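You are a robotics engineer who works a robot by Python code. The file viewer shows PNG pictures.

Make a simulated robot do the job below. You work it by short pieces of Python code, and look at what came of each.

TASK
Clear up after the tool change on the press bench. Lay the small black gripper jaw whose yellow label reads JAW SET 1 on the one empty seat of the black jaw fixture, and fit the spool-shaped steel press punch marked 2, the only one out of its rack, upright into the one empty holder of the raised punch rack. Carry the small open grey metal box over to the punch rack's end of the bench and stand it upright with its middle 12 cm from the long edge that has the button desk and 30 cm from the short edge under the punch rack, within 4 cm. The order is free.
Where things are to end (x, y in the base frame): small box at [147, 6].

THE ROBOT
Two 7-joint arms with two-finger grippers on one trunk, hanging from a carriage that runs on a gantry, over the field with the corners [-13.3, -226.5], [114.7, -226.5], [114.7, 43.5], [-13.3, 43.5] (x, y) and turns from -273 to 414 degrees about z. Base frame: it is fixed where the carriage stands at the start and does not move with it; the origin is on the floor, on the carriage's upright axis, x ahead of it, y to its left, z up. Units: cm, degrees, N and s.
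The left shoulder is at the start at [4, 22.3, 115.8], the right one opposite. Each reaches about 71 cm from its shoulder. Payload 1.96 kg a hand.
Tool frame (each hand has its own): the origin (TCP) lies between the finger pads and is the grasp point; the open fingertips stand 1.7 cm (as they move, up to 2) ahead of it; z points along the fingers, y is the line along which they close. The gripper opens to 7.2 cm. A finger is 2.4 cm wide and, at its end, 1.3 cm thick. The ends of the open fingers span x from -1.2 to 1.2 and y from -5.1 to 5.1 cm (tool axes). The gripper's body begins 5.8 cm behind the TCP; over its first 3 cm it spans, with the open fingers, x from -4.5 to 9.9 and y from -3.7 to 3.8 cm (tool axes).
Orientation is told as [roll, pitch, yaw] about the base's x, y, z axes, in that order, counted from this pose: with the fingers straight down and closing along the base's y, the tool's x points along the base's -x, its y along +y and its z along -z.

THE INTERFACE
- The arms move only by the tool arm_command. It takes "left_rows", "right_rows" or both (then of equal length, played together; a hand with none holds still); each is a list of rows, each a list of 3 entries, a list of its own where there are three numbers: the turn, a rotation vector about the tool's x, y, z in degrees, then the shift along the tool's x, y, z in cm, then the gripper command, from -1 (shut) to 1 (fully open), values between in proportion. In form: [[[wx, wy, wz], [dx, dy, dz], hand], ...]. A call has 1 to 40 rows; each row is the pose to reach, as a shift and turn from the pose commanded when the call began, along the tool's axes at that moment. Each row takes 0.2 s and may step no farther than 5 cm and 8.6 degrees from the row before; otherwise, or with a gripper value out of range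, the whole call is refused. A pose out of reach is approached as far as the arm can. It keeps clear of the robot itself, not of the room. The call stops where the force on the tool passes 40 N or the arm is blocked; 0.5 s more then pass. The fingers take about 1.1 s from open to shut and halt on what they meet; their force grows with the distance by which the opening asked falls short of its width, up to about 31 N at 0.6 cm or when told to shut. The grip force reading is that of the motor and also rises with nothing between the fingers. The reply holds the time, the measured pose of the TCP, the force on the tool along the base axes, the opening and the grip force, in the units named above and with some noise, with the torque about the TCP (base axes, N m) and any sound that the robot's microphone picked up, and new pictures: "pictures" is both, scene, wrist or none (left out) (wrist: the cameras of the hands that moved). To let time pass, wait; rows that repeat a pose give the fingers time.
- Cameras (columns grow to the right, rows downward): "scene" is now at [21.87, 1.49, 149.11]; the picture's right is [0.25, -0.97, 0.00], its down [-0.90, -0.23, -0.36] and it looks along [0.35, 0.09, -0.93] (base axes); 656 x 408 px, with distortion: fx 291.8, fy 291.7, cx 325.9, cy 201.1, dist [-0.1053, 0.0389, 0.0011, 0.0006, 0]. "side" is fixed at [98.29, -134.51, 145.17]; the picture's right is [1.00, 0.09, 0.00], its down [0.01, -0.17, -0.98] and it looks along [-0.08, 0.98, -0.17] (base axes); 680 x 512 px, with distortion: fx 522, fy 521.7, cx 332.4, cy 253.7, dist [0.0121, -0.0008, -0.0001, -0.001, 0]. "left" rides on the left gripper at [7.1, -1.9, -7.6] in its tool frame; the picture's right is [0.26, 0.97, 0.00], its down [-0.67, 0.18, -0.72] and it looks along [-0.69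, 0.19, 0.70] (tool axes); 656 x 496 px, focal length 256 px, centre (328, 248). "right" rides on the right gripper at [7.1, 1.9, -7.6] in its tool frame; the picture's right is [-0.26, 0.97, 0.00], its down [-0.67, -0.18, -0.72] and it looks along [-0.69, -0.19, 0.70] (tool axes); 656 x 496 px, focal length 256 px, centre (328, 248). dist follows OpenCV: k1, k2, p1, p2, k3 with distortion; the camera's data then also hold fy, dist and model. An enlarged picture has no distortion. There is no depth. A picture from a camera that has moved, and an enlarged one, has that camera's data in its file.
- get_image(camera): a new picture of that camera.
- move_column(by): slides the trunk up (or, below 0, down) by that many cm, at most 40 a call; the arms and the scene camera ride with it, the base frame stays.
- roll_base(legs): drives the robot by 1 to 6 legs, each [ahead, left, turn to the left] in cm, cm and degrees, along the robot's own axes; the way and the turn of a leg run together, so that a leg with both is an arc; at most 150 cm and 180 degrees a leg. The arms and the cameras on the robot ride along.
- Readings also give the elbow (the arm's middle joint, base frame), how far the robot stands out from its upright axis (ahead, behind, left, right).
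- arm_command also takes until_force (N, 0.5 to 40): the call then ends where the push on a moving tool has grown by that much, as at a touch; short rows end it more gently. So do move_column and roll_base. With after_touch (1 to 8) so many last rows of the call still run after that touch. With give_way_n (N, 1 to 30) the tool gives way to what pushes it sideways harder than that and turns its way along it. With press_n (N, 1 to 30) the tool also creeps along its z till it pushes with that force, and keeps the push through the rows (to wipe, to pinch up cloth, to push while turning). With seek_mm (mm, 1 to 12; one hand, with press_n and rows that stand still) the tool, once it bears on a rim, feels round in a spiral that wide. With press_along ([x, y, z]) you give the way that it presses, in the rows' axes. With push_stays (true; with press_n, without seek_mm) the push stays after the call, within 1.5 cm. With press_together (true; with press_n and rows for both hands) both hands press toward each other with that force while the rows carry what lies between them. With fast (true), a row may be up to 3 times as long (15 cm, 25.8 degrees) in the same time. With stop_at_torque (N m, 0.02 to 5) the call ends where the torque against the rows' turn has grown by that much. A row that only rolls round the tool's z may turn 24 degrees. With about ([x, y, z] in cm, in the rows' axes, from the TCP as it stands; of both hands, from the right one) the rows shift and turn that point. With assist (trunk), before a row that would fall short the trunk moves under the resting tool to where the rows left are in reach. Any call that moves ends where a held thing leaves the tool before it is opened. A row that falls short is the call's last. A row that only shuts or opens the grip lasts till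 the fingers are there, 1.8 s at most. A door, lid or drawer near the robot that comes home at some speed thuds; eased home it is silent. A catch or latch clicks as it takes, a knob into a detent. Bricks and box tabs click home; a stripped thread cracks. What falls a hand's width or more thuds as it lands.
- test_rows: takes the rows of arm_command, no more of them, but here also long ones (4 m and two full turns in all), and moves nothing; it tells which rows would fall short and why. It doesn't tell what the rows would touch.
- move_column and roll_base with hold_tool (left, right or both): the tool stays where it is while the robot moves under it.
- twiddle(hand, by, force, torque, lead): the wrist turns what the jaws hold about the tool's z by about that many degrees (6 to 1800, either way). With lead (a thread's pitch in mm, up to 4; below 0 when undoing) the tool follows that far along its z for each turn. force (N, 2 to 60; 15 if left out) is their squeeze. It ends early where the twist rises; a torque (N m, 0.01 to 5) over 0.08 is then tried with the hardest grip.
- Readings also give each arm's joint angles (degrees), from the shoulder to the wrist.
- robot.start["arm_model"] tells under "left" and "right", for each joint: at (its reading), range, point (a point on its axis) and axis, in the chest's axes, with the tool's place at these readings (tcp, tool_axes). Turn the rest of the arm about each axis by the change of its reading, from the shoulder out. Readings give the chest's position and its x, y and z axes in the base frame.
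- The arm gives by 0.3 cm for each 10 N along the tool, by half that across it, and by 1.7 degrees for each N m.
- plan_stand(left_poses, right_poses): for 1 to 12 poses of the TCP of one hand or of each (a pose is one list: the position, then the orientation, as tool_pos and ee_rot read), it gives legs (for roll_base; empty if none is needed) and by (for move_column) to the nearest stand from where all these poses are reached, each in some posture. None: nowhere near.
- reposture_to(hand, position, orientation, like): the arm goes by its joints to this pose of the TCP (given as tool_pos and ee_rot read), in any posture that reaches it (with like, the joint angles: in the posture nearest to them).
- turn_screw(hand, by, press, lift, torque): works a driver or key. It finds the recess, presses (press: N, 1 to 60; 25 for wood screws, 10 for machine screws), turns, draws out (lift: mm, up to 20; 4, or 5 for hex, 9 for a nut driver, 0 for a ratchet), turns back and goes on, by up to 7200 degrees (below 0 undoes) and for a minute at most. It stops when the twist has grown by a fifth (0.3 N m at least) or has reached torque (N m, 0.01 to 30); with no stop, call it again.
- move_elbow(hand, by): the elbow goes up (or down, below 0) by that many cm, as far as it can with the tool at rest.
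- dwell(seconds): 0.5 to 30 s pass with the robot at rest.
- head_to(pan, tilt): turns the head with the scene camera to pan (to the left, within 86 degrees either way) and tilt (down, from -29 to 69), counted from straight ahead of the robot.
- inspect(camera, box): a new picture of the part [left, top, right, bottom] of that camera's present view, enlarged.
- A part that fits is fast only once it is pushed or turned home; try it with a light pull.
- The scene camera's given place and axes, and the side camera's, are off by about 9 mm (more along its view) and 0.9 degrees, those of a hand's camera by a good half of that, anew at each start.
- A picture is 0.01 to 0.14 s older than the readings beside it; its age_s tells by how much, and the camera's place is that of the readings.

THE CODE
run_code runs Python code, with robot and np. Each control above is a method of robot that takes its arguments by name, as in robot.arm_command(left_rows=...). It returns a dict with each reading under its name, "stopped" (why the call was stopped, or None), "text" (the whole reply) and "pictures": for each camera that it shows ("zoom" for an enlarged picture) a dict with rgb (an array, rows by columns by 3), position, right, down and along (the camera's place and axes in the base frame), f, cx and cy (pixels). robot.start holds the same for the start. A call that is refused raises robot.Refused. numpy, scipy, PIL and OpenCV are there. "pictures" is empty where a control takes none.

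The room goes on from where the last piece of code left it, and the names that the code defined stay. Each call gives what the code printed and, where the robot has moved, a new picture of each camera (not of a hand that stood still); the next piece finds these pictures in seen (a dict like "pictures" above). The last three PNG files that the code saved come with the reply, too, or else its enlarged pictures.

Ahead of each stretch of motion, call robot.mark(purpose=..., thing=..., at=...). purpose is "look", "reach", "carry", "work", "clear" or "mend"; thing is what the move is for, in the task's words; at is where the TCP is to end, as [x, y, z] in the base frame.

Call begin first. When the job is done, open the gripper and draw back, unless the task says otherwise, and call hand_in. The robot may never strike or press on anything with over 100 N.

Request:
begin()

```text
The code runs in /workdir/runs/start0.
time_s: 0.0
left_tool_pos: [35.12, 35.24, 109.92]
left_ee_rot: [0.0, 0.0, 0.0]
left_ft_force: [-0.1, 0.0, 0.3]
left_moment: [0.03, -0.01, -0.01]
left_gripper_width: 7.22
left_grip_force: 0.1
left_joint angles: [165.0, 3.6, -24.6, 108.6, -5.4, -56.1, -20.2]
left_elbow: [13.21, 24.99, 140.13]
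right_tool_pos: [33.41, -34.35, 118.54]
right_ee_rot: [0.0, 0.0, 0.1]
right_ft_force: [0.4, 1.1, 0.3]
right_moment: [-0.03, -0.04, -0.02]
right_gripper_width: 7.17
right_grip_force: 0.0
right_joint angles: [161.5, -9.9, -50.8, 97.1, -61.5, -66.6, 11.0]
right_elbow: [13.81, -19.73, 140.02]
trunk travel left (down, up): [-48.1, 35.9]
robot x, y, heading: [0.33, 0.22, 0.1]
stands out: [39.8, 9.4, 40.4, 39.7]
chest position: [0.03, 0.04, 115.68]
chest axes: [[1.0, 0.0, 0.0], [0.0, 1.0, 0.0], [0.0, 0.0, 1.0]]
head pan, tilt: [14.3, 68.8]
at 0 s; pictures: scene, right, left, side
```

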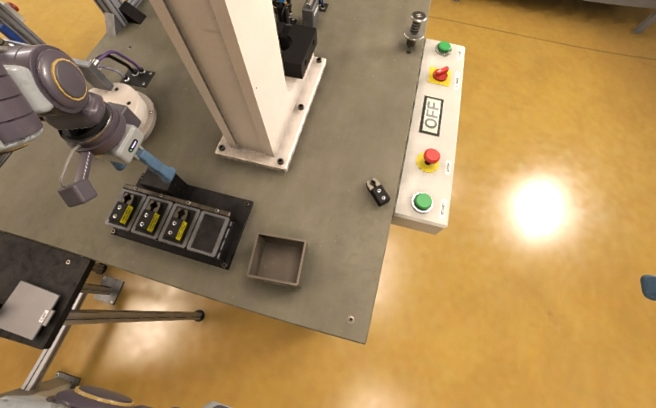

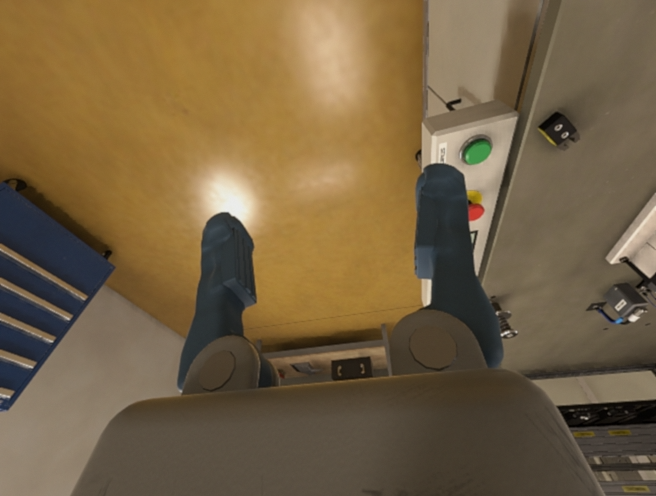

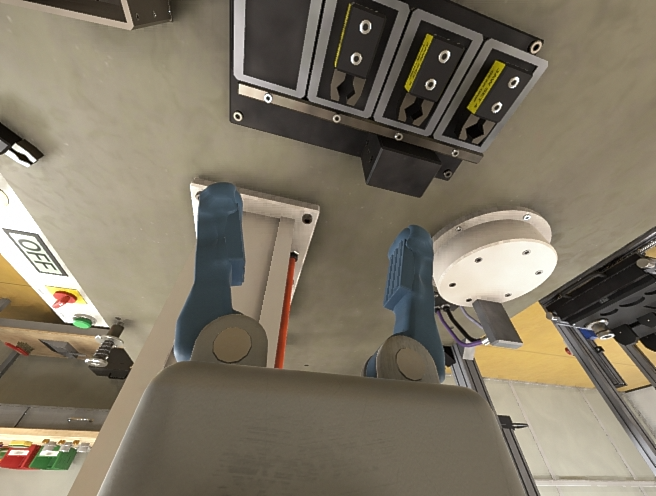

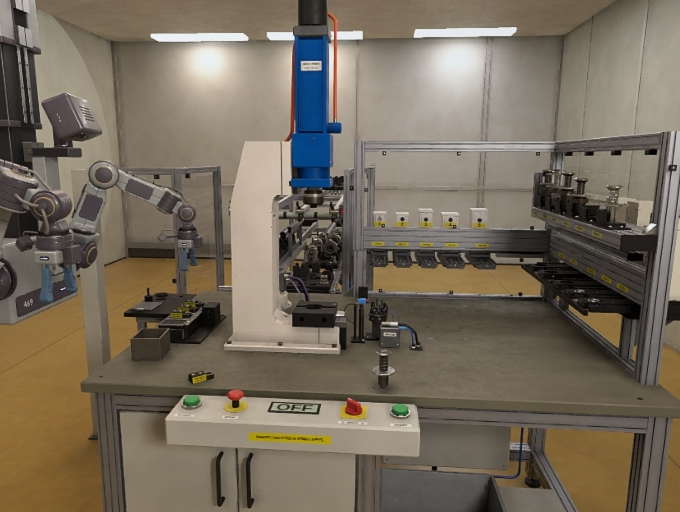

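```python
print(robot.start.keys())
print(robot.start['text'])
import json
print(robot.start['arm_model'])
for k,v in robot.start['pictures'].items():
    print(k,{a:b for a,b in v.items() if a!='rgb'})
r=robot.inspect(camera='side',box=[520,140,680,320])
r=robot.inspect(camera='scene',box=[90,160,330,310])
r=robot.inspect(camera='scene',box=[340,160,420,220])
```

```text
dict_keys(['stopped', 'text', 'time_s', 'left_tool_pos', 'left_ee_rot', 'left_ft_force', 'left_moment', 'left_gripper_width', 'left_grip_force', 'left_joint angles', 'left_elbow', 'right_tool_pos', 'right_ee_rot', 'right_ft_force', 'right_moment', 'right_gripper_width', 'right_grip_force', 'right_joint angles', 'right_elbow', 'trunk travel left (down, up)', 'robot x, y, heading', 'stands out', 'chest position', 'chest axes', 'head pan, tilt', 'pictures', 'arm_model'])
time_s: 0.0
left_tool_pos: [35.12, 35.24, 109.92]
left_ee_rot: [0.0, 0.0, 0.0]
left_ft_force: [-0.1, 0.0, 0.3]
left_moment: [0.03, -0.01, -0.01]
left_gripper_width: 7.22
left_grip_force: 0.1
left_joint angles: [165.0, 3.6, -24.6, 108.6, -5.4, -56.1, -20.2]
left_elbow: [13.21, 24.99, 140.13]
right_tool_pos: [33.41, -34.35, 118.54]
right_ee_rot: [0.0, 0.0, 0.1]
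right_ft_force: [0.4, 1.1, 0.3]
right_moment: [-0.03, -0.04, -0.02]
right_gripper_width: 7.17
right_grip_force: 0.0
right_joint angles: [161.5, -9.9, -50.8, 97.1, -61.5, -66.6, 11.0]
right_elbow: [13.81, -19.73, 140.02]
trunk travel left (down, up): [-48.1, 35.9]
robot x, y, heading: [0.33, 0.22, 0.1]
stands out: [39.8, 9.4, 40.4, 39.7]
chest position: [0.03, 0.04, 115.68]
chest axes: [[1.0, 0.0, 0.0], [0.0, 1.0, 0.0], [0.0, 0.0, 1.0]]
head pan, tilt: [14.3, 68.8]
{'left': {'at': [165.0, 3.61, -24.56, 108.64, -5.38, -56.11, -20.17], 'range': [[-66.0, 170.0], [-23.0, 147.0], [-147.0, 147.0], [2.0, 144.0], [-84.0, 84.0], [-115.0, 115.0], [-172.0, 172.0]], 'point': [[4.0, 15.79, 0.0], [4.0, 22.27, 0.0], [6.02, 22.76, 7.54], [13.15, 25.06, 24.4], [29.77, 33.2, 15.38], [35.18, 35.19, 11.51], [35.18, 35.19, 6.01]], 'axis': [[0.0, -1.0, 0.0], [-0.9659, 0.0, 0.2588], [-0.2583, -0.063, -0.964], [-0.4164, 0.9077, 0.0523], [0.5234, 0.1923, 0.8301], [0.3448, -0.9387, 0.0], [0.0001, 0.0001, 1.0]], 'slides': [False, False, False, False, False, False, False], 'tcp': [35.18, 35.19, -5.79], 'tool_axes': [[-1.0, 0.0001, 0.0001], [0.0001, 1.0, -0.0001], [-0.0001, -0.0001, -1.0]]}, 'right': {'at': [161.51, -9.89, -50.82, 97.09, -61.53, -66.63, 11.02], 'range': [[-66.0, 170.0], [-23.0, 147.0], [-147.0, 147.0], [2.0, 144.0], [-84.0, 84.0], [-115.0, 115.0], [-172.0, 172.0]], 'point': [[4.0, -15.79, 0.0], [4.0, -22.27, 0.0], [6.44, -20.93, 7.31], [13.92, -19.91, 24.14], [27.2, -35.59, 22.84], [33.45, -34.37, 20.08], [33.45, -34.37, 14.58]], 'axis': [[0.0, -1.0, 0.0], [0.9484, 0.0, -0.3172], [0.3125, 0.1717, 0.9343], [0.7007, 0.6224, -0.3488], [-0.3893, -0.0762, -0.918], [0.1916, -0.9815, 0.0002], [0.0001, -0.0002, -1.0]], 'slides': [False, False, False, False, False, False, False], 'tcp': [33.46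, -34.38, 2.78], 'tool_axes': [[-1.0, -0.0004, -0.0001], [-0.0004, 1.0, -0.0002], [0.0001, -0.0002, -1.0]]}}
scene {'position': array([ 21.87,   1.49, 149.11]), 'right': array([ 0.2471, -0.969 ,  0.    ]), 'down': array([-0.9031, -0.2303, -0.3624]), 'along': array([ 0.3511,  0.0895, -0.932 ]), 'f': 291.8, 'cx': 325.9, 'cy': 201.1, 'fy': 291.7, 'dist': array([-0.1053,  0.0389,  0.0011,  0.0006,  0.    ]), 'model': 'radial', 'age_s': 0.072}
right {'position': array([ 26.41, -32.45, 126.04]), 'right': array([2.616e-01, 9.652e-01, 7.000e-04]), 'down': array([ 0.6742, -0.1833,  0.7155]), 'along': array([ 0.6906, -0.1867, -0.6986]), 'f': 255.5, 'cx': 328.0, 'cy': 248.0, 'age_s': 0.085}
left {'position': array([ 28.08,  33.35, 117.51]), 'right': array([-2.618e-01,  9.651e-01,  8.000e-04]), 'down': array([0.6757, 0.1827, 0.7141]), 'along': array([ 0.6891,  0.1875, -0.7   ]), 'f': 255.5, 'cx': 328.0, 'cy': 248.0, 'age_s': 0.074}
side {'position': array([  98.29, -134.51,  145.17]), 'right': array([0.9964, 0.0851, 0.    ]), 'down': array([ 0.0149, -0.1743, -0.9846]), 'along': array([-0.0838,  0.981 , -0.175 ]), 'f': 522.0, 'cx': 332.4, 'cy': 253.7, 'fy': 521.7, 'dist': array([ 0.0121, -0.0008, -0.0001, -0.001 ,  0.    ]), 'model': 'radial', 'age_s': 0.066}
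at 0 s; pictures: 002_zoom.png, 003_zoom.png, 004_zoom.png
```

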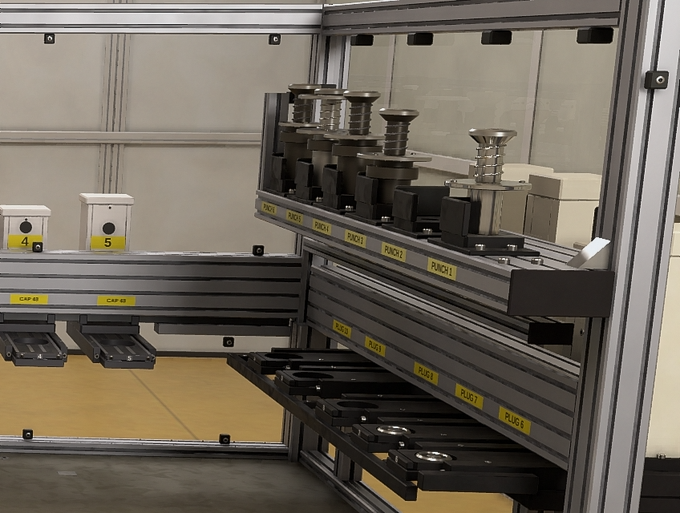

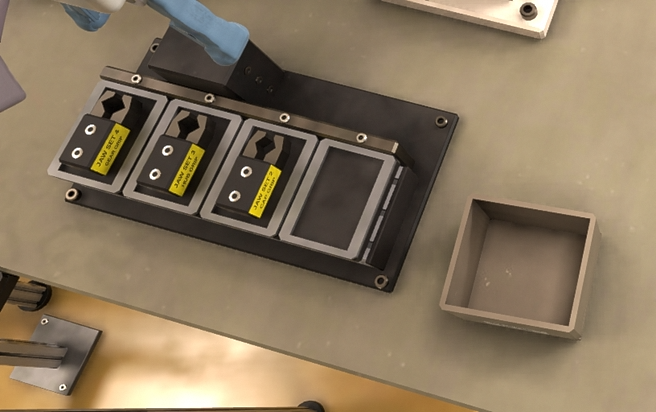

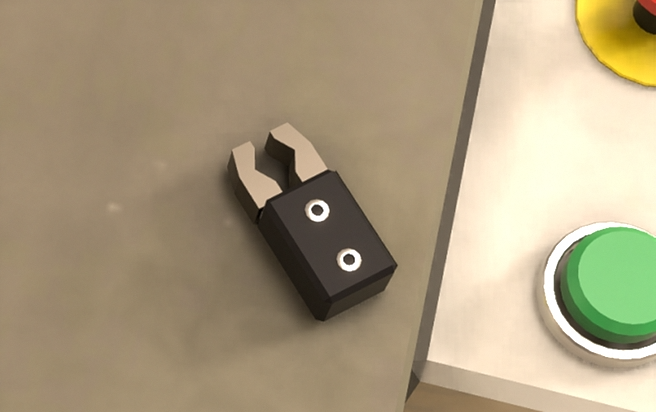

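```python
import cv2
from PIL import Image
from scipy.spatial.transform import Rotation as Rot
Z={}
def zoom(cam,box,name=None):
    r=robot.inspect(camera=cam,box=box); p=r['pictures']['zoom']
    if name: Z[name]=p
    return p
def ray(p,u,v):
    fx=p['f'];fy=p.get('fy',fx)
    if 'dist' in p and p['dist'] is not None:
        K=np.array([[fx,0,p['cx']],[0,fy,p['cy']],[0,0,1.]])
        x,y=cv2.undistortPointsIter(np.array([[[u,v]]],float),K,np.array(p['dist'],float),None,None,(3,100,1e-9))[0,0]
    else:
        x,y=(u-p['cx'])/fx,(v-p['cy'])/fy
    d=np.array(p['along'])+x*np.array(p['right'])+y*np.array(p['down'])
    return np.array(p['position'],float),d/np.linalg.norm(d)
def onz(p,u,v,z):
    o,d=ray(p,u,v); return o+d*(z-o[2])/d[2]
def tri(*obs):
    A=np.zeros((3,3));b=np.zeros(3);R=[]
    for p,u,v in obs:
        o,d=ray(p,u,v);M=np.eye(3)-np.outer(d,d);A+=M;b+=M@o;R.append((o,M))
    x=np.linalg.solve(A,b)
    return x.round(2),[round(float(np.linalg.norm(M@(x-o))),2) for o,M in R]
def proj(p,X):
    X=np.atleast_2d(np.array(X,float))-p['position']
    c=np.stack([X@p['right'],X@p['down'],X@p['along']],1)
    fx=p['f'];fy=p.get('fy',fx)
    K=np.array([[fx,0,p['cx']],[0,fy,p['cy']],[0,0,1.]])
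    d=np.array(p['dist'],float) if p.get('dist') is not None else np.zeros(5)
    return cv2.projectPoints(c,np.zeros(3),np.zeros(3),K,d)[0][:,0]
S0=robot.start['pictures']
p=zoom('side',[170,355,230,400],'s_jaw')
print({a:b for a,b in p.items() if a!='rgb'},p['rgb'].shape)
zoom('side',[345,340,425,400],'s_punch')
zoom('side',[115,280,235,370],'s_fix')
```

```text
{'position': array([  98.29, -134.51,  145.17]), 'right': array([0.9964, 0.0851, 0.    ]), 'down': array([ 0.0149, -0.1743, -0.9846]), 'along': array([-0.0838,  0.981 , -0.175 ]), 'f': 5935.7, 'cx': 1841.5, 'cy': -1149.6, 'age_s': 0.066} (513, 680, 3)
at 0 s; pictures: 005_zoom.png, 006_zoom.png, 007_zoom.png
```

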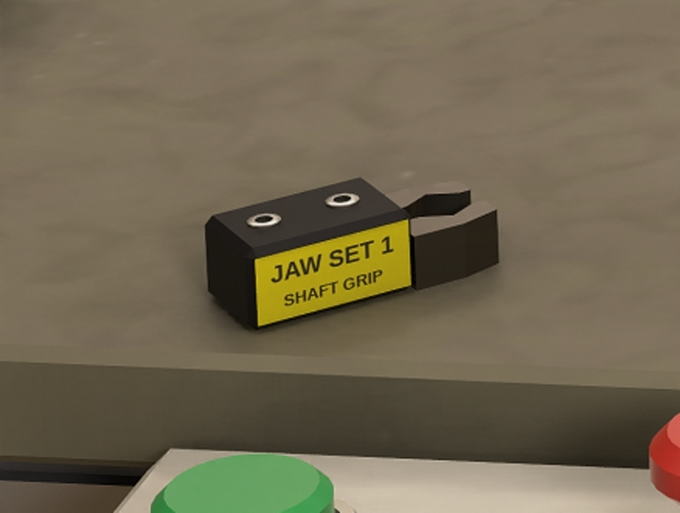

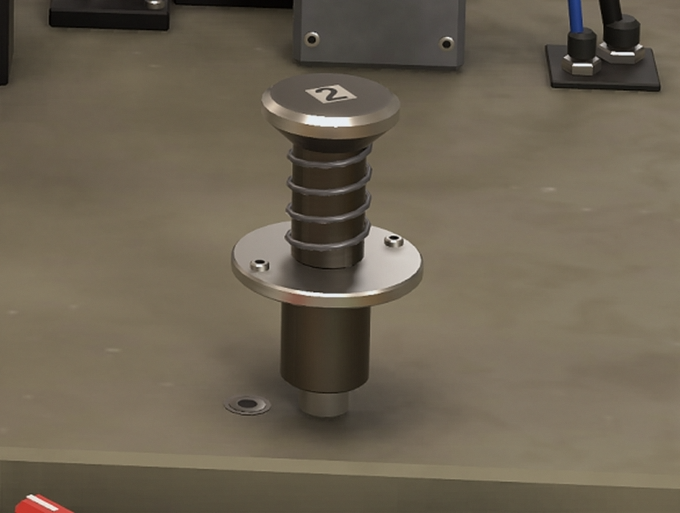

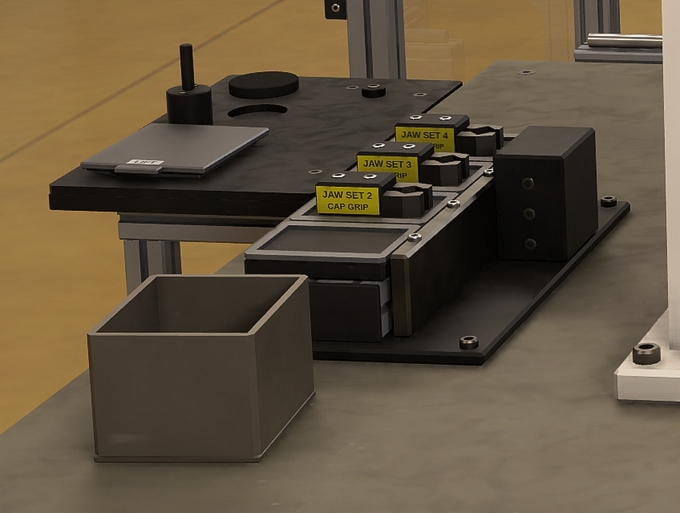

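```python
zoom('scene',[340,160,420,220],'c_jaw')
zoom('scene',[90,160,330,310],'c_fix')
print('jaw screws',tri((Z['c_jaw'],349,259),(Z['s_jaw'],264,219)),tri((Z['c_jaw'],317,210),(Z['s_jaw'],342,200)))
print('box top corners')
for a,b in [((441,305),(153,275)),((470,198),(307,275)),((600,213),(254,335)),((574,332),(88,334))]:
    print(tri((Z['c_fix'],*a),(Z['s_fix'],*b)))
print('fix screws',tri((Z['c_fix'],441,121),(Z['s_fix'],469,339)),tri((Z['c_fix'],361,137),(Z['s_fix'],414,235)))
zoom('scene',[385,0,475,70],'c_punch')
zoom('right',[520,95,600,165],'r_jaw')
zoom('scene',[160,190,260,280],'c_seat')
```

```text
jaw screws (array([49.19, -4.9 , 88.23]), [0.38, 0.38]) (array([50.66, -3.56, 88.2 ]), [0.35, 0.35])
box top corners
(array([24.94, 17.76, 93.16]), [0.27, 0.27])
(array([33.26, 18.49, 93.05]), [0.44, 0.44])
(array([34.54,  8.4 , 93.17]), [0.39, 0.39])
(array([25.7 ,  7.91, 93.17]), [0.48, 0.48])
fix screws (array([40.21, 24.88, 87.36]), [0.25, 0.25]) (array([35.81, 28.78, 92.28]), [0.2, 0.2])
at 0 s; pictures: 010_zoom.png, 011_zoom.png, 012_zoom.png
```

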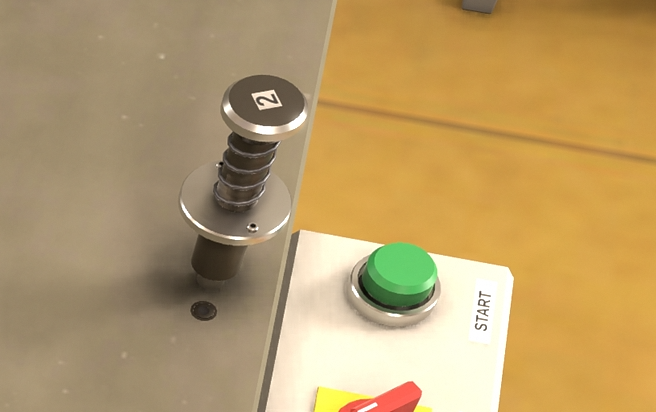

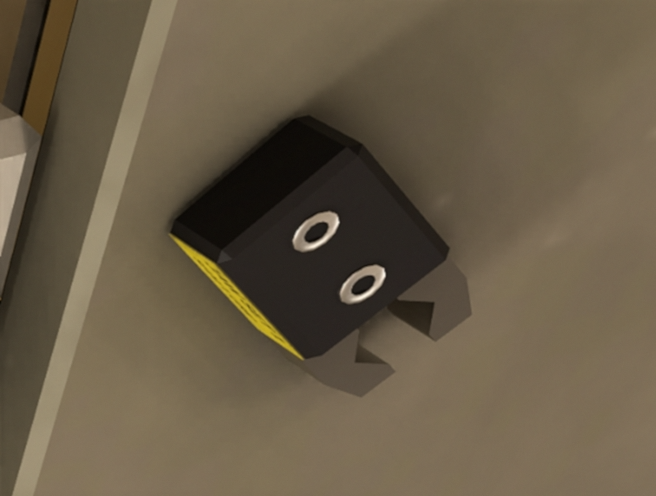

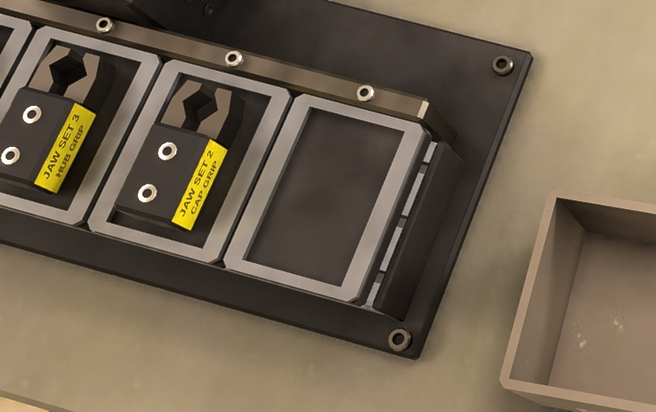

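```python
zoom('left',[210,0,400,140],'l_seat')
zoom('left',[380,10,570,190],'l_fix2')
zoom('left',[170,160,340,280],'l_base')
```

```text
at 0 s; pictures: 013_zoom.png, 014_zoom.png, 015_zoom.png
```

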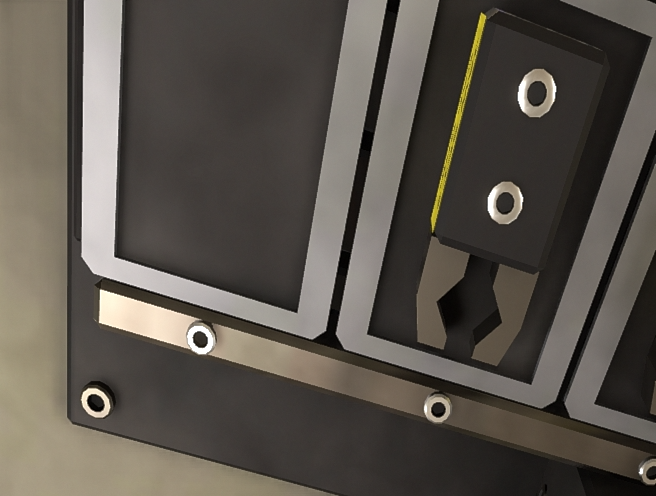

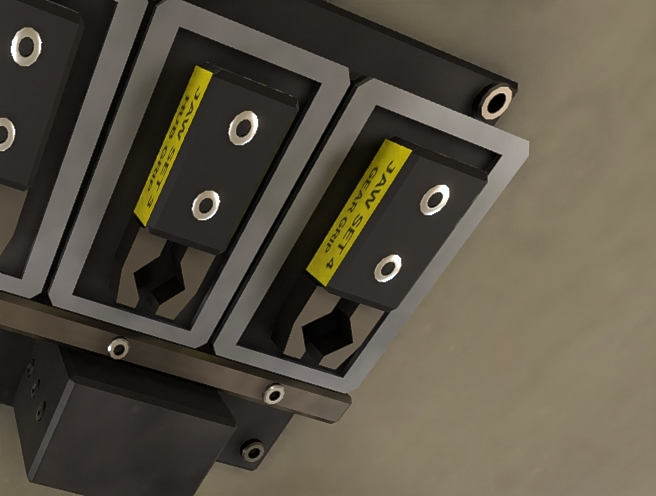

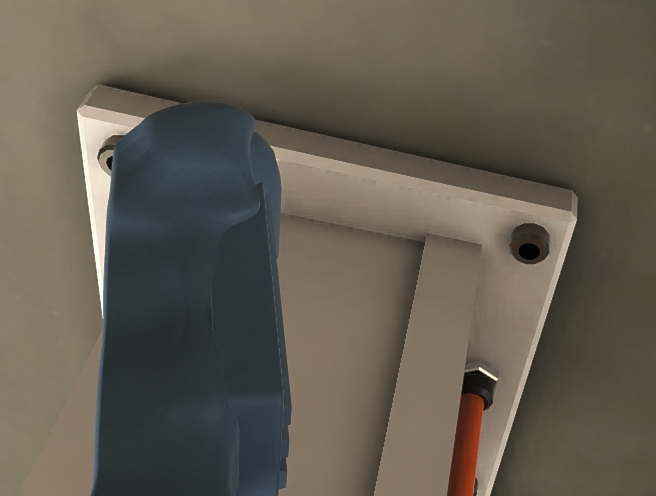

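```python
zoom('scene',[200,40,350,180],'c_base')
zoom('side',[215,290,355,370],'s_base')
zoom('right',[410,90,530,230],'r_btn')
```

```text
at 0 s; pictures: 016_zoom.png, 017_zoom.png, 018_zoom.png
```

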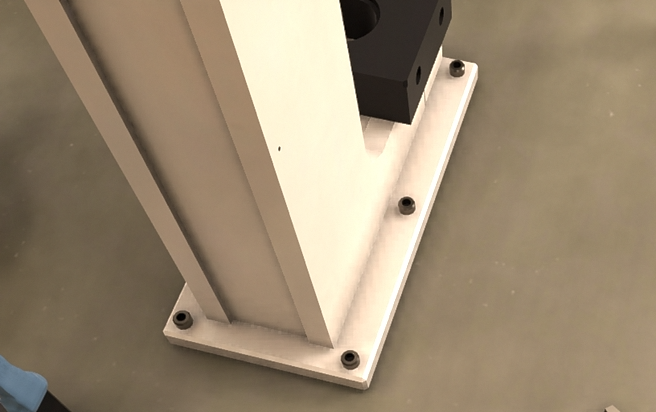

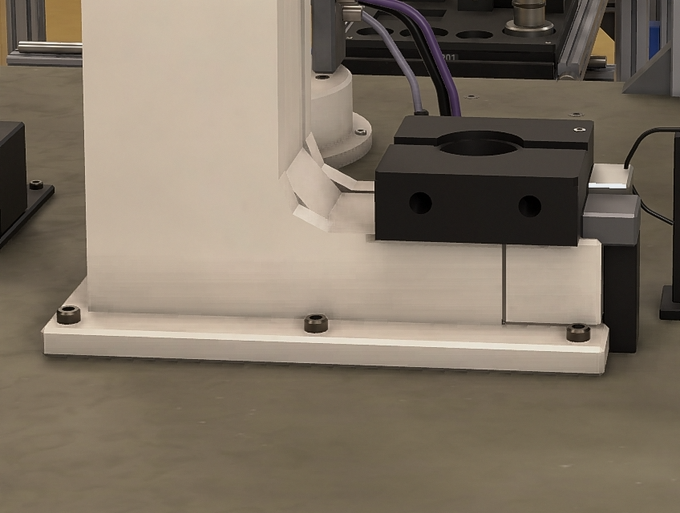

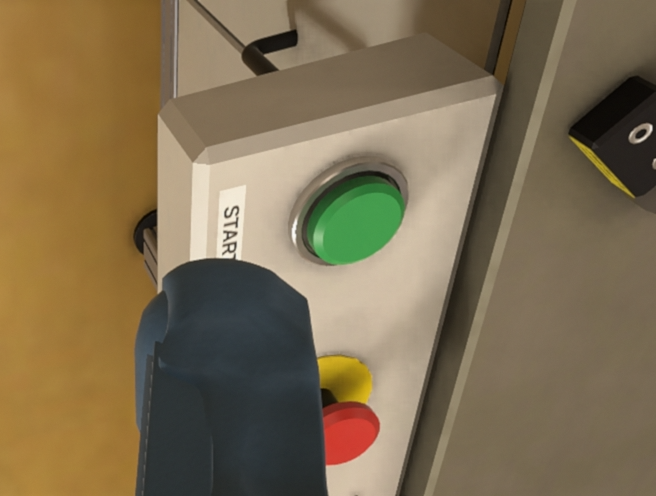

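```python
zoom('scene',[320,130,480,360],'c_edge')
zoom('side',[70,350,260,460],'s_edge')
zoom('side',[560,330,680,430],'s_edge2')
```

```text
at 0 s; pictures: 019_zoom.png, 020_zoom.png, 021_zoom.png
```

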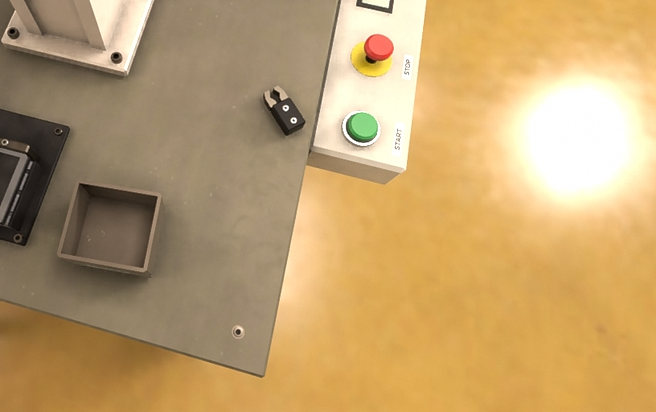

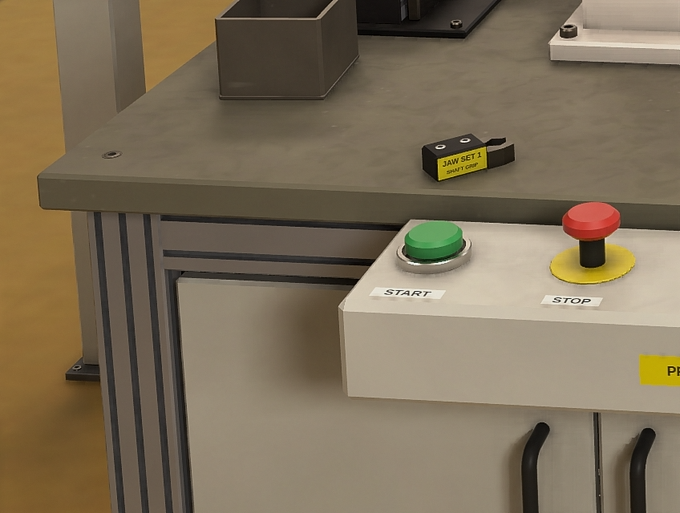

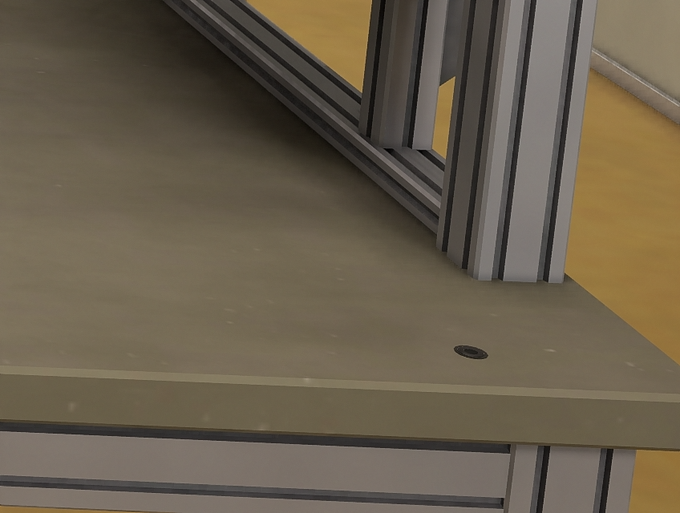

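```python
from scipy.optimize import least_squares
CAM={'c':0,'s':1,'l':2,'r':3}
OBS={}
def ob(name,**kw):
    OBS.setdefault(name,{}).update(kw)
ob('j1a',c_jaw=(349,259.5),s_jaw=(264,218.5),r_jaw=(316,231.5))
ob('j1b',c_jaw=(317,210),s_jaw=(342,199.5),r_jaw=(363,284.5))
ob('fx_plate_ne',c_seat=(502,64),s_fix=(469,339),l_seat=(96,402))
ob('rail1',c_seat=(365,92),s_fix=(414,235),l_seat=(201,339))
ob('rail2',c_seat=(233,58),s_fix=(453,202),l_seat=(438,408.5))
ob('rail3',c_seat=(104,24),s_fix=(488,170),l_fix2=(118,349))
ob('rail4',c_fix=(136,78),l_fix2=(274,395))
ob('j2a',c_seat=(147,193),s_fix=(340,177),l_seat=(537,93))
ob('j2b',c_seat=(167,151),s_fix=(370,177),l_seat=(505,203))
ob('j3a',c_seat=(10,155),s_fix=(380,146),l_fix2=(244,128))
ob('j3b',c_seat=(32,114),s_fix=(409,146),l_fix2=(206,205.5))
ob('j4a',c_fix=(77,153),s_fix=(417,117),l_fix2=(434.5,199.5))
ob('j4b',c_fix=(90,129.5),s_fix=(445,118),l_fix2=(388,268.5))
ob('fx_plate_sw',c_fix=(72,194),l_fix2=(497,102))
ob('fx_plate_nw',c_fix=(155,46),l_fix2=(252,452),s_fix=(608,198))
ob('pb1',c_base=(350,357),s_base=(68,310))
ob('pb2',c_base=(406,202),s_base=(316,318))
ob('pb3',c_base=(457,65),s_base=(579,327))
ob('pb4',c_base=(181,318),l_base=(530,249))
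ob('btn1',c_edge=(362.5,126.5),s_edge=(433.5,231),r_btn=(360,225))
ob('stop',c_edge=(379.5,46),s_edge=(591.5,211))
ob('tb_screw',c_edge=(238,331.5),s_edge=(111.5,154.5))
ob('tb_corner',c_edge=(263.5,375),s_edge=(39,174))
ob('tb_screw2',c_punch=(203.5,310.5),s_punch=(247,404))
ob('ptop',c_punch=(266.5,99.5),s_punch=(331,94))
ob('box1',c_fix=(441,305),s_fix=(153,275))
ob('box2',c_fix=(470,198),s_fix=(307,275))
ob('box3',c_fix=(600,213),s_fix=(254,335))
ob('box4',c_fix=(574,332),s_fix=(88,334))
CAL=np.zeros((4,6))
def corr(p,cam,cal=None):
    c=(CAL if cal is None else cal)[CAM[cam]]
    B=np.stack([p['right'],p['down'],p['along']],1)
    B2=B@Rot.from_rotvec(np.radians(c[:3])).as_matrix()
    q=dict(p);q['position']=p['position']+B@c[3:];q['right'],q['down'],q['along']=B2.T
    return q
def C(n): return corr(Z[n],n[0])
PRI=np.array([[.55,.55,.55,.5,.5,.8],[.55,.55,.55,.5,.5,.8],[.3,.3,.3,.3,.3,.4],[.3,.3,.3,.3,.3,.4]])
SAMEZ=[['tb_screw','tb_screw2'],['pb1','pb2','pb3','pb4'],['j2a','j2b','j3a','j3b','j4a','j4b'],['rail1','rail2','rail3','rail4'],['fx_plate_ne','fx_plate_sw','fx_plate_nw'],['j1a','j1b']]
KNOWN={}
P={}
def ba(verbose=True):
    global CAL
    names=[n for n in OBS if len(OBS[n])>1 or n in KNOWN]
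    x0=[CAL.ravel()]
    O=[]
    for i,n in enumerate(names):
        x0.append(KNOWN[n][0] if n in KNOWN else tri(*[(C(k),*uv) for k,uv in OBS[n].items()])[0])
        for k,uv in OBS[n].items():
            p=Z[k];B=np.stack([p['right'],p['down'],p['along']],1)
            o,d=ray(p,*uv);O.append((i,CAM[k[0]],o,B,np.linalg.solve(B,d),n,k))
    I=np.array([o[0] for o in O]);J=np.array([o[1] for o in O]);Oo=np.array([o[2] for o in O]);Bs=np.array([o[3] for o in O]);D=np.array([o[4] for o in O])
    def f(x,raw=False):
        cal=x[:24].reshape(4,6);X=x[24:].reshape(-1,3)
        Rm=Rot.from_rotvec(np.radians(cal[:,:3])).as_matrix()
        o=Oo+np.einsum('nij,nj->ni',Bs,cal[J,3:]);d=np.einsum('nij,njk,nk->ni',Bs,Rm[J],D);d/=np.linalg.norm(d,axis=1)[:,None]
        v=X[I]-o;dist=np.linalg.norm(v,axis=1);e=v-d*(v*d).sum(1)[:,None]
        if raw: return np.linalg.norm(e,axis=1)
        r=[(e/(0.04+0.0004*dist)[:,None]).ravel(),(cal/PRI).ravel()]
        for g in SAMEZ:
            z=np.array([X[names.index(n),2] for n in g if n in names]);r.append((z-z.mean())/0.04)
        for n in KNOWN: r.append((X[names.index(n)]-KNOWN[n][0])/KNOWN[n][1])
        return np.concatenate(r)
    s=least_squares(f,np.concatenate(x0),loss='soft_l1',f_scale=2)
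    CAL=s.x[:24].reshape(4,6)
    e=f(s.x,True)
    cov=np.linalg.inv(s.jac.T@s.jac);sd=np.sqrt(np.diag(cov))
    for i,n in enumerate(names):
        P[n]=s.x[24+3*i:27+3*i]
        if verbose is True or (verbose and n in verbose): print(n,P[n].round(2),sd[24+3*i:27+3*i].round(2),e[I==i].round(2))
    print(CAL.round(2),'rms',np.sqrt((e**2).mean()).round(3))
np.set_printoptions(suppress=True,linewidth=150)
ba()
```

```text
j1a [49.43 -3.83 87.17] [0.29 0.26 0.34] [0.03 0.04 0.02]
j1b [50.91 -2.48 87.16] [0.29 0.26 0.34] [0.03 0.07 0.01]
fx_plate_ne [40.42 25.81 86.23] [0.32 0.29 0.39] [0.01 0.02 0.01]
rail1 [36.03 29.65 91.17] [0.32 0.29 0.37] [0.03 0.04 0.02]
rail2 [36.04 36.35 91.17] [0.33 0.31 0.38] [0.01 0.02 0.01]
rail3 [36.05 43.03 91.18] [0.34 0.34 0.38] [0.01 0.09 0.01]
rail4 [36.1  49.77 91.17] [0.35 0.38 0.38] [0.02 0.01]
j2a [28.84 36.42 92.6 ] [0.33 0.31 0.39] [0.03 0.11 0.02]
j2b [30.85 36.41 92.6 ] [0.33 0.31 0.39] [0.03 0.03 0.01]
j3a [28.87 43.17 92.6 ] [0.34 0.34 0.39] [0.01 0.06 0.01]
j3b [30.87 43.15 92.6 ] [0.34 0.34 0.39] [0.   0.04 0.  ]
j4a [28.87 49.87 92.6 ] [0.35 0.39 0.39] [0.03 0.06 0.01]
j4b [30.88 49.88 92.6 ] [0.35 0.39 0.39] [0.03 0.05 0.02]
fx_plate_sw [26.14 53.92 86.23] [0.36 0.41 0.39] [0.06 0.03]
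fx_plate_nw [40.53 53.62 86.24] [0.36 0.41 0.39] [0.11 0.06 0.05]
pb1 [52.27 21.34 87.7 ] [0.32 0.28 0.36] [0.01 0.04]
pb2 [68.81 21.38 87.7 ] [0.35 0.29 0.36] [0.01 0.03]
pb3 [86.02 21.29 87.69] [0.4  0.31 0.36] [0.03 0.04]
pb4 [52.23 36.61 87.7 ] [0.35 0.32 0.36] [0.04 0.03]
btn1 [ 52.04 -13.29  84.8 ] [0.29 0.26 0.36] [0.05 0.1  0.03]
stop [ 63.62 -13.35  86.9 ] [0.31 0.28 0.35] [0.03 0.05]
tb_screw [22.66 -2.81 84.94] [0.3  0.27 0.36] [0.01 0.03]
tb_corner [18.95 -6.65 84.87] [0.31 0.28 0.37] [0.01 0.02]
tb_screw2 [98.74 -2.96 84.94] [0.41 0.33 0.36] [0.01 0.01]
ptop [101.17  -2.94  95.36] [0.41 0.32 0.34] [0.03 0.04]
box1 [25.24 18.51 92.08] [0.31 0.28 0.38] [0.04 0.14]
box2 [33.46 19.25 91.99] [0.31 0.27 0.37] [0.06 0.19]
box3 [34.8   9.21 92.15] [0.3  0.26 0.36] [0. 0.]
box4 [25.97  8.61 92.1 ] [0.3  0.27 0.36] [0.02 0.08]
[[-0.28 -0.36 -0.48 -0.54 -0.71  1.55]
 [-0.26  0.2  -0.24 -0.21 -0.15 -0.62]
 [ 0.05  0.03 -0.04 -0.08 -0.11 -0.63]
 [-0.03 -0.1   0.03  0.03 -0.    0.3 ]] rms 0.048
at 0 s; pictures: none, as the robot has not moved
```

```python
zoom('side',[565,170,635,235],'s_rack')
zoom('side',[0,80,230,340],'s_rob')
zoom('side',[525,160,595,225],'s_rack2')
```

```text
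at 0 s; pictures: 022_zoom.png, 023_zoom.png, 024_zoom.png
```

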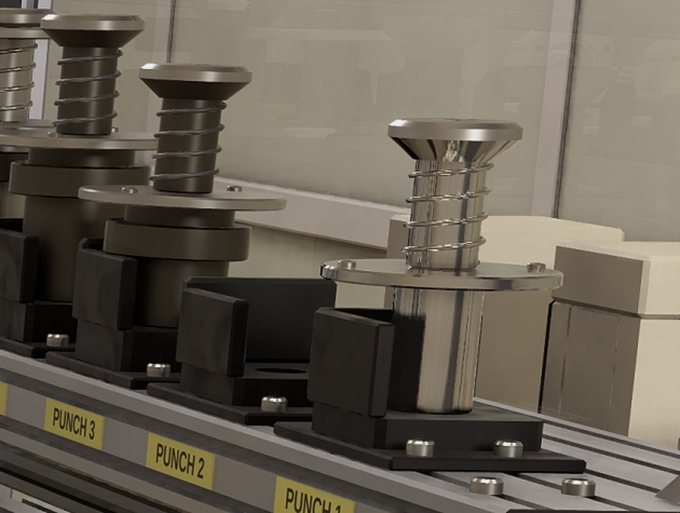

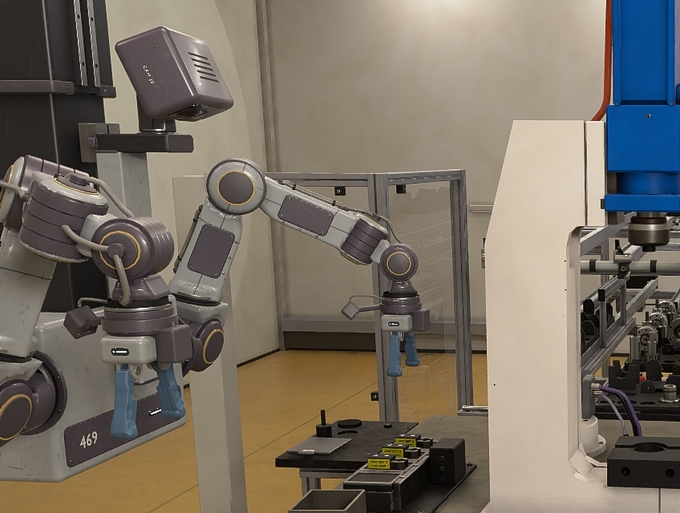

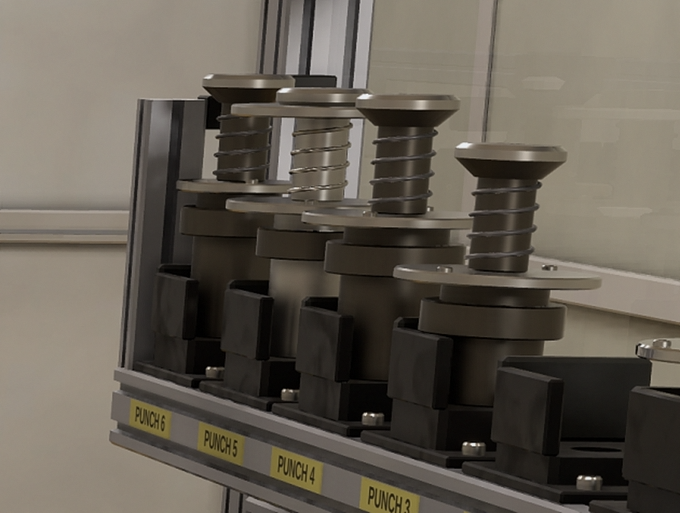

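```python
print('jaw top face',[onz(C('c_jaw'),*uv,87.05)[:2].round(2) for uv in [(270,200),(329,171),(394,264),(332,296)]])
print('jaw tips',[onz(C('c_jaw'),*uv,86.75)[:2].round(2) for uv in [(233,150),(287,123)]])
print('jaw r',[onz(C('r_jaw'),*uv,87.05)[:2].round(2) for uv in [(229,258),(348,150),(442,258),(312,357)]])
print('seat in',tri((C('c_seat'),310,107),(C('l_seat'),299,313)),tri((C('c_seat'),405,131),(C('l_seat'),114,257)))
print('seat inner',[onz(C('c_seat'),*uv,90.8)[:2].round(2) for uv in [(310,107),(405,131),(341,288),(243,259)]])
print('box outer',[onz(C('c_fix'),*uv,92.05)[:2].round(2) for uv in [(440,307),(469,197),(601,213),(575,334)]])
print('box inner',[onz(C('c_fix'),*uv,92.05)[:2].round(2) for uv in [(446,303),(473,201),(595,217),(570,327)]])
def onplane(p,u,v,ax,val):
    o,d=ray(p,u,v); return (o+d*(val-o[ax])/d[ax]).round(2)
Z['s0']=S0['side'];Z['c0']=S0['scene']
print('post foot',onz(C('s_edge2'),480,280,85),onz(C('s_edge2'),562,283,85),onz(C('s_edge2'),438,250,85),'edge',onz(C('s_edge2'),678,368,85),onz(C('s_edge2'),678,393,85),onz(C('s_edge2'),2,366,85))
print('post top',onplane(C('s0'),668,132,1,5))
print('chest bottom',onplane(C('s_rob'),68,481,0,10),onplane(C('s_rob'),68,481,1,-15))
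print('press col top',onplane(C('s_rob'),513,121,1,22.5),onplane(C('s_rob'),485,240,1,22.5))
print('left hand bits',onplane(C('s_rob'),342,312,1,35),onplane(C('s_rob'),430,330,1,35),onplane(C('s_rob'),394,376,1,31),onplane(C('s_rob'),398,263,1,32))
AM=robot.start['arm_model']
def fk(hand,q,all_=False):
    m=AM[hand];R=np.eye(3);t=np.zeros(3);pts=[]
    for i in range(7):
        a=np.array(m['axis'][i]);p=np.array(m['point'][i])
        pts.append(R@p+t)
        Ri=Rot.from_rotvec(a/np.linalg.norm(a)*np.radians(q[i]-m['at'][i])).as_matrix()
        t=t+R@(p-Ri@p);R=R@Ri
    T=R@np.array(m['tcp'])+t;Rt=R@np.array(m['tool_axes']).T
    return (T,Rt,pts) if all_ else (T,Rt)
R0=np.diag([-1.,1,-1])
def rpy2R(r): return Rot.from_euler('xyz',r,degrees=True).as_matrix()@R0
def R2rpy(R): return Rot.from_matrix(R@R0).as_euler('xyz',degrees=True)
for pose in ([50.2,-3.15,87.3,0,0,42.4],[50.2,-3.15,95,0,0,42.4],[29.85,29.7,92.7,0,0,0]):
    try: print(robot.plan_stand(left_poses=[pose])['text'])
    except Exception as e: print('E',e)
```

```text
jaw top face [array([50.94, -0.9 ]), array([52.49, -2.6 ]), array([49.73, -5.32]), array([48.09, -3.56])]
jaw tips [array([52.57,  0.68]), array([54.04, -0.89])]
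jaw r [array([49.61, -5.29]), array([47.86, -3.68]), array([50.78, -1.  ]), array([52.45, -2.87])]
seat in (array([34.83, 32.09, 90.66]), [0.02, 0.02]) (array([34.82, 27.25, 90.81]), [0.01, 0.01])
seat inner [array([34.79, 32.02]), array([34.83, 27.26]), array([27.27, 27.26]), array([27.35, 32.03])]
box outer [array([25.13, 18.56]), array([33.45, 19.3 ]), array([34.84,  9.15]), array([25.84,  8.5 ])]
box inner [array([25.51, 18.24]), array([33.23, 18.9 ]), array([34.43,  9.51]), array([26.21,  8.99])]
post foot [171.53628252   5.65406868  85.        ] [175.72295248   5.66821774  85.        ] [171.16196511   9.49606156  85.        ] edge [176.2489742   -4.20559739  85.        ] [174.72725635  -7.01211306  85.        ] [142.79204376  -7.0853248   85.        ]
post top [170.32   5.   152.23]
chest bottom [ 10.   -16.67 104.39] [  8.76 -15.   103.82]
press col top [ 58.63  22.5  150.31] [ 53.73  22.5  132.19]
left hand bits [ 24.73  35.   118.48] [ 40.12  35.   115.62] [ 34.92  31.   108.3 ] [ 36.14  32.   127.39]
legs: [[15.0, 0.0, 0.0]]
by: 0.0
legs: [[7.5, -7.5, 0.0]]
by: 0.0
legs: []
by: 0.0
at 0 s; pictures: scene, side
```

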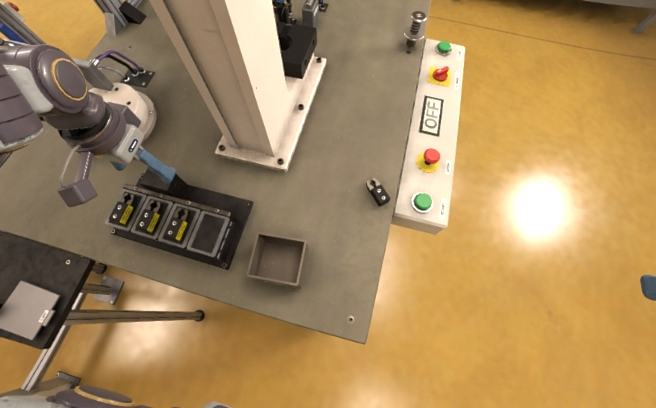

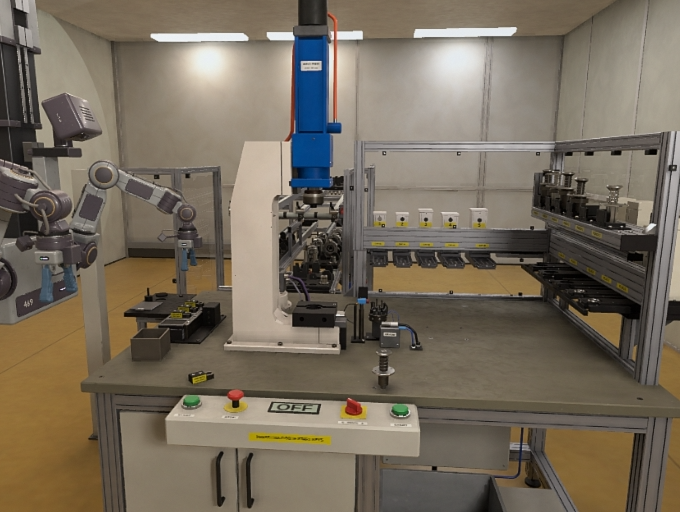

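```python
def ik(hand,pos,R,q0,chest=(0,0,115.7),head=0,w=0.02):
    Rc=Rot.from_euler('z',head,degrees=True).as_matrix()
    pl=Rc.T@(np.array(pos)-np.array(chest));Rl=Rc.T@R
    rg=np.array(AM[hand]['range']);q0=np.clip(np.array(q0,float),rg[:,0]+.01,rg[:,1]-.01)
    def f(q):
        T,Rt=fk(hand,q)
        m=np.minimum(q-rg[:,0],rg[:,1]-q)
        return np.r_[(T-pl)*5,np.degrees(Rot.from_matrix(Rt.T@Rl).as_rotvec())*2,w*(q-q0)*0.3,np.maximum(0,20-m)*0.03]
    s=least_squares(f,q0,bounds=(rg[:,0],rg[:,1]),max_nfev=60)
    T,Rt,pts=fk(hand,s.x,True)
    return s.x,np.linalg.norm(T-pl),np.degrees(Rot.from_matrix(Rt.T@Rl).magnitude()),Rc@pts[3]+chest
qL=robot.start['left_joint angles'];qR=robot.start['right_joint angles']
for ch in [(0,-12,115.7),(5,-10,115.7),(8,-8,115.7),(10,-5,115.7),(12,0,115.7),(8,-12,115.7)]:
    print(ch)
    for h,q,pos,rpy in [('left',qL,[50.2,-3.15,87.3],[0,0,43]),('left',qL,[29.85,29.7,92.7],[0,0,0]),('right',qR,[30.3,9,90],[0,0,4.5])]:
        r=ik(h,pos,rpy2R(rpy),q,ch);print('  ',h,r[0].round(0),round(r[1],2),round(r[2],2),r[3].round(0))
print(robot.plan_stand(left_poses=[[50.2,-3.15,87.3,0,0,43],[50.2,-3.15,97,0,0,43],[29.85,29.7,92.7,0,0,0]],right_poses=[[30.3,9,90,0,0,4.5],[30.3,9,100,0,0,4.5],[30.3,9,95,0,0,4.5]])['text'])
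```

```text
(0, -12, 115.7)
   left [105. -11.  20.  55.  25. -47.  40.] 0.0 0.0 [ 29.   4. 120.]
   left [144.  19. -33. 116.  -6. -24. -35.] 0.0 0.0 [ 20.  20. 134.]
   right [ 88. -23.  87.  67.  75.   1.  -4.] 4.93 12.57 [ 27. -22. 115.]
(5, -10, 115.7)
   left [112.  -9.  28.  74.  29. -36.  44.] 0.0 0.0 [ 34.   7. 123.]
   left [149.  18. -37. 130.  -6. -16. -39.] 0.0 0.0 [ 23.  22. 135.]
   right [ 88. -23.  88.  77.  78.   2.   5.] 3.86 9.98 [ 32. -20. 115.]
(8, -8, 115.7)
   left [114.  -9.  33.  82.  31. -31.  48.] 0.0 0.0 [ 36.   9. 124.]
   left [151.  15. -40. 138.  -9. -10. -40.] 0.0 0.0 [ 26.  23. 136.]
   right [ 88. -23.  88.  83.  81.   3.  11.] 3.05 7.95 [ 35. -18. 115.]
(10, -5, 115.7)
   left [113. -11.  39.  82.  37. -29.  50.] 0.0 0.0 [ 38.  11. 124.]
   left [ 97. -18. -87. 144. -84.  -4. -36.] 0.4 0.73 [ 39.  12. 119.]
   right [ 88. -23.  88.  89.  84.   2.  18.] 1.85 4.87 [ 37. -15. 115.]
(12, 0, 115.7)
   left [109. -16.  47.  76.  46. -28.  50.] 0.0 0.0 [ 40.  13. 122.]
   left [113. -23. -66. 144. -65.  -7. -27.] 3.21 5.93 [ 39.  14. 124.]
   right [ 96. -23.  83. 101.  80.  -3.  30.] 0.03 0.08 [ 39. -10. 118.]
(8, -12, 115.7)
   left [118.  -6.  25.  88.  23. -30.  49.] 0.0 0.0 [ 36.   6. 126.]
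   left [150.  19. -45. 132.  -9. -14. -46.] 0.0 0.0 [ 26.  21. 136.]
   right [ 86. -23.  88.  81.  76.   4.   9.] 4.99 12.81 [ 35. -22. 114.]
legs: [[30.0, 0.0, 0.0]]
by: 20.0
at 0 s; pictures: scene, side
```

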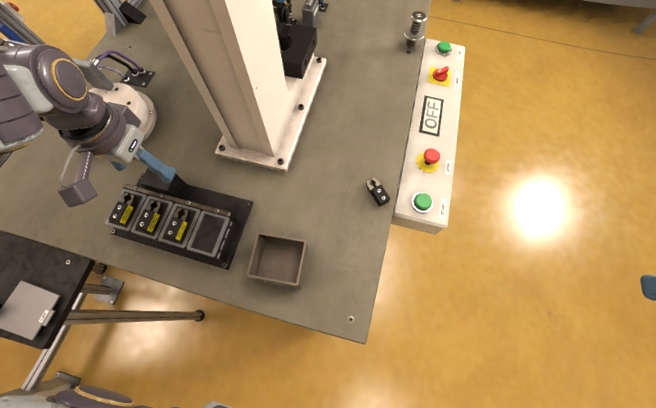

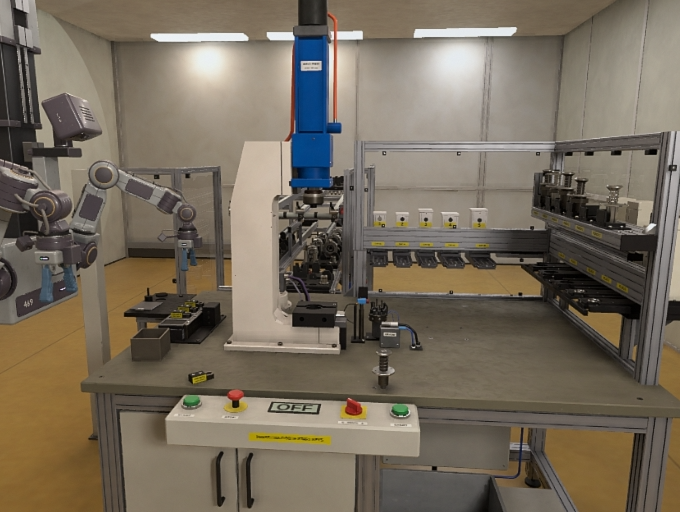

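```python
from scipy.spatial.transform import Slerp
from scipy.ndimage import gaussian_filter1d
ST=dict(robot.start)
def upd(r,show=True):
    for k,v in r.items():
        if k not in('pictures',): ST[k]=v
    if show: print(r['text'])
    return r
def pose(h): return np.array(ST[h+'_tool_pos'],float),rpy2R(ST[h+'_ee_rot'])
G={'left':1.0,'right':1.0}
def gw(w): return float(np.clip(w/3.6-1,-1,1))
def path(h,wps,v=3.5,w=6.5,blend=2.5,acc=4,start=None):
    """wps: (pos, rpy or R or None, grip or None); smooth, eased rows"""
    p0,Rs=start if start is not None else pose(h)
    Ps=[p0];Rr=[Rs];Gs=[G[h]]
    for p,r,g in wps:
        Ps.append(np.array(p,float));Rr.append(Rr[-1] if r is None else (np.array(r) if np.ndim(r)==2 else rpy2R(r)));Gs.append(Gs[-1] if g is None else g)
    rv=np.array([np.degrees(Rot.from_matrix(Rs.T@R).as_rotvec()) for R in Rr]);sh=np.array([Rs.T@(p-p0) for p in Ps])
    L=np.r_[0,np.cumsum(np.maximum(np.maximum(np.linalg.norm(np.diff(sh,axis=0),axis=1),np.linalg.norm(np.diff(rv,axis=0),axis=1)*v/w),1e-3))]
    N=600;s=np.linspace(0,L[-1],N);A=np.c_[rv,sh,Gs]
    D=np.stack([np.interp(s,L,A[:,i]) for i in range(7)],1)
    if len(wps)>1 and blend>0:
        E=np.r_[2*D[0]-D[:0:-1],D,2*D[-1]-D[-2::-1]]
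        D=gaussian_filter1d(E,min(blend/(L[-1]/N),N/5),axis=0)[N-1:2*N-1]
    n=max(2,int(np.ceil(L[-1]/v))+acc-1)
    vel=np.array([min(1,(i+.7)/acc,(n-i-.3)/acc) for i in range(n)]);u=np.cumsum(vel)/vel.sum()*L[-1]
    Q=np.stack([np.interp(u,s,D[:,i]) for i in range(7)],1)
    return [[q[:3].round(3).tolist(),q[3:6].round(3).tolist(),float(np.clip(round(q[6],3),-1,1))] for q in Q]
def go(h,rows,show=True,**kw):
    r=robot.arm_command(**{h+'_rows':rows},**kw);G[h]=rows[-1][2];upd(r,False)
    if show: print('stopped:',r['stopped'],'\n'+'\n'.join(l for l in r['text'].split('\n') if not l.startswith('right' if h=='left' else 'left')))
    return r
robot.mark(purpose='reach',thing='gripper jaw JAW SET 1',at=[50.2,-3.15,87.4])
r=upd(robot.roll_base(legs=[[4,-12,0]]))
rows=path('left',[([49.5,-1.5,99],[0,0,43],gw(5.2)),([50.17,-3.15,93.5],None,None)])
print(len(rows),robot.test_rows(left_rows=rows)['text'])
```

```text
time_s: 1.5
left_tool_pos: [39.13, 23.32, 109.99]
left_ee_rot: [0.0, 0.0, 0.1]
left_ft_force: [0.1, 0.2, 0.6]
left_moment: [-0.03, -0.03, -0.02]
left_gripper_width: 7.22
left_grip_force: 0.1
left_joint angles: [165.0, 3.6, -24.6, 108.6, -5.4, -56.1, -20.2]
left_elbow: [17.01, 13.15, 140.14]
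right_tool_pos: [37.53, -46.3, 118.52]
right_ee_rot: [0.0, 0.0, 0.2]
right_ft_force: [0.1, -0.1, 0.7]
right_moment: [0.04, 0.01, 0.01]
right_gripper_width: 7.17
right_grip_force: 0.2
right_joint angles: [161.5, -9.9, -50.8, 97.1, -61.5, -66.6, 11.0]
right_elbow: [17.68, -31.6, 140.03]
trunk travel left (down, up): [-48.1, 35.9]
robot x, y, heading: [4.18, -11.87, 0.0]
stands out: [39.8, 9.4, 40.3, 39.8]
chest position: [3.84, -11.83, 115.7]
chest axes: [[1.0, 0.0021, 0.0001], [-0.0021, 1.0, -0.0002], [-0.0001, 0.0002, 1.0]]
head pan, tilt: [14.3, 68.8]
13 every row is in reach
at 2 s; pictures: scene, right, left, side
```

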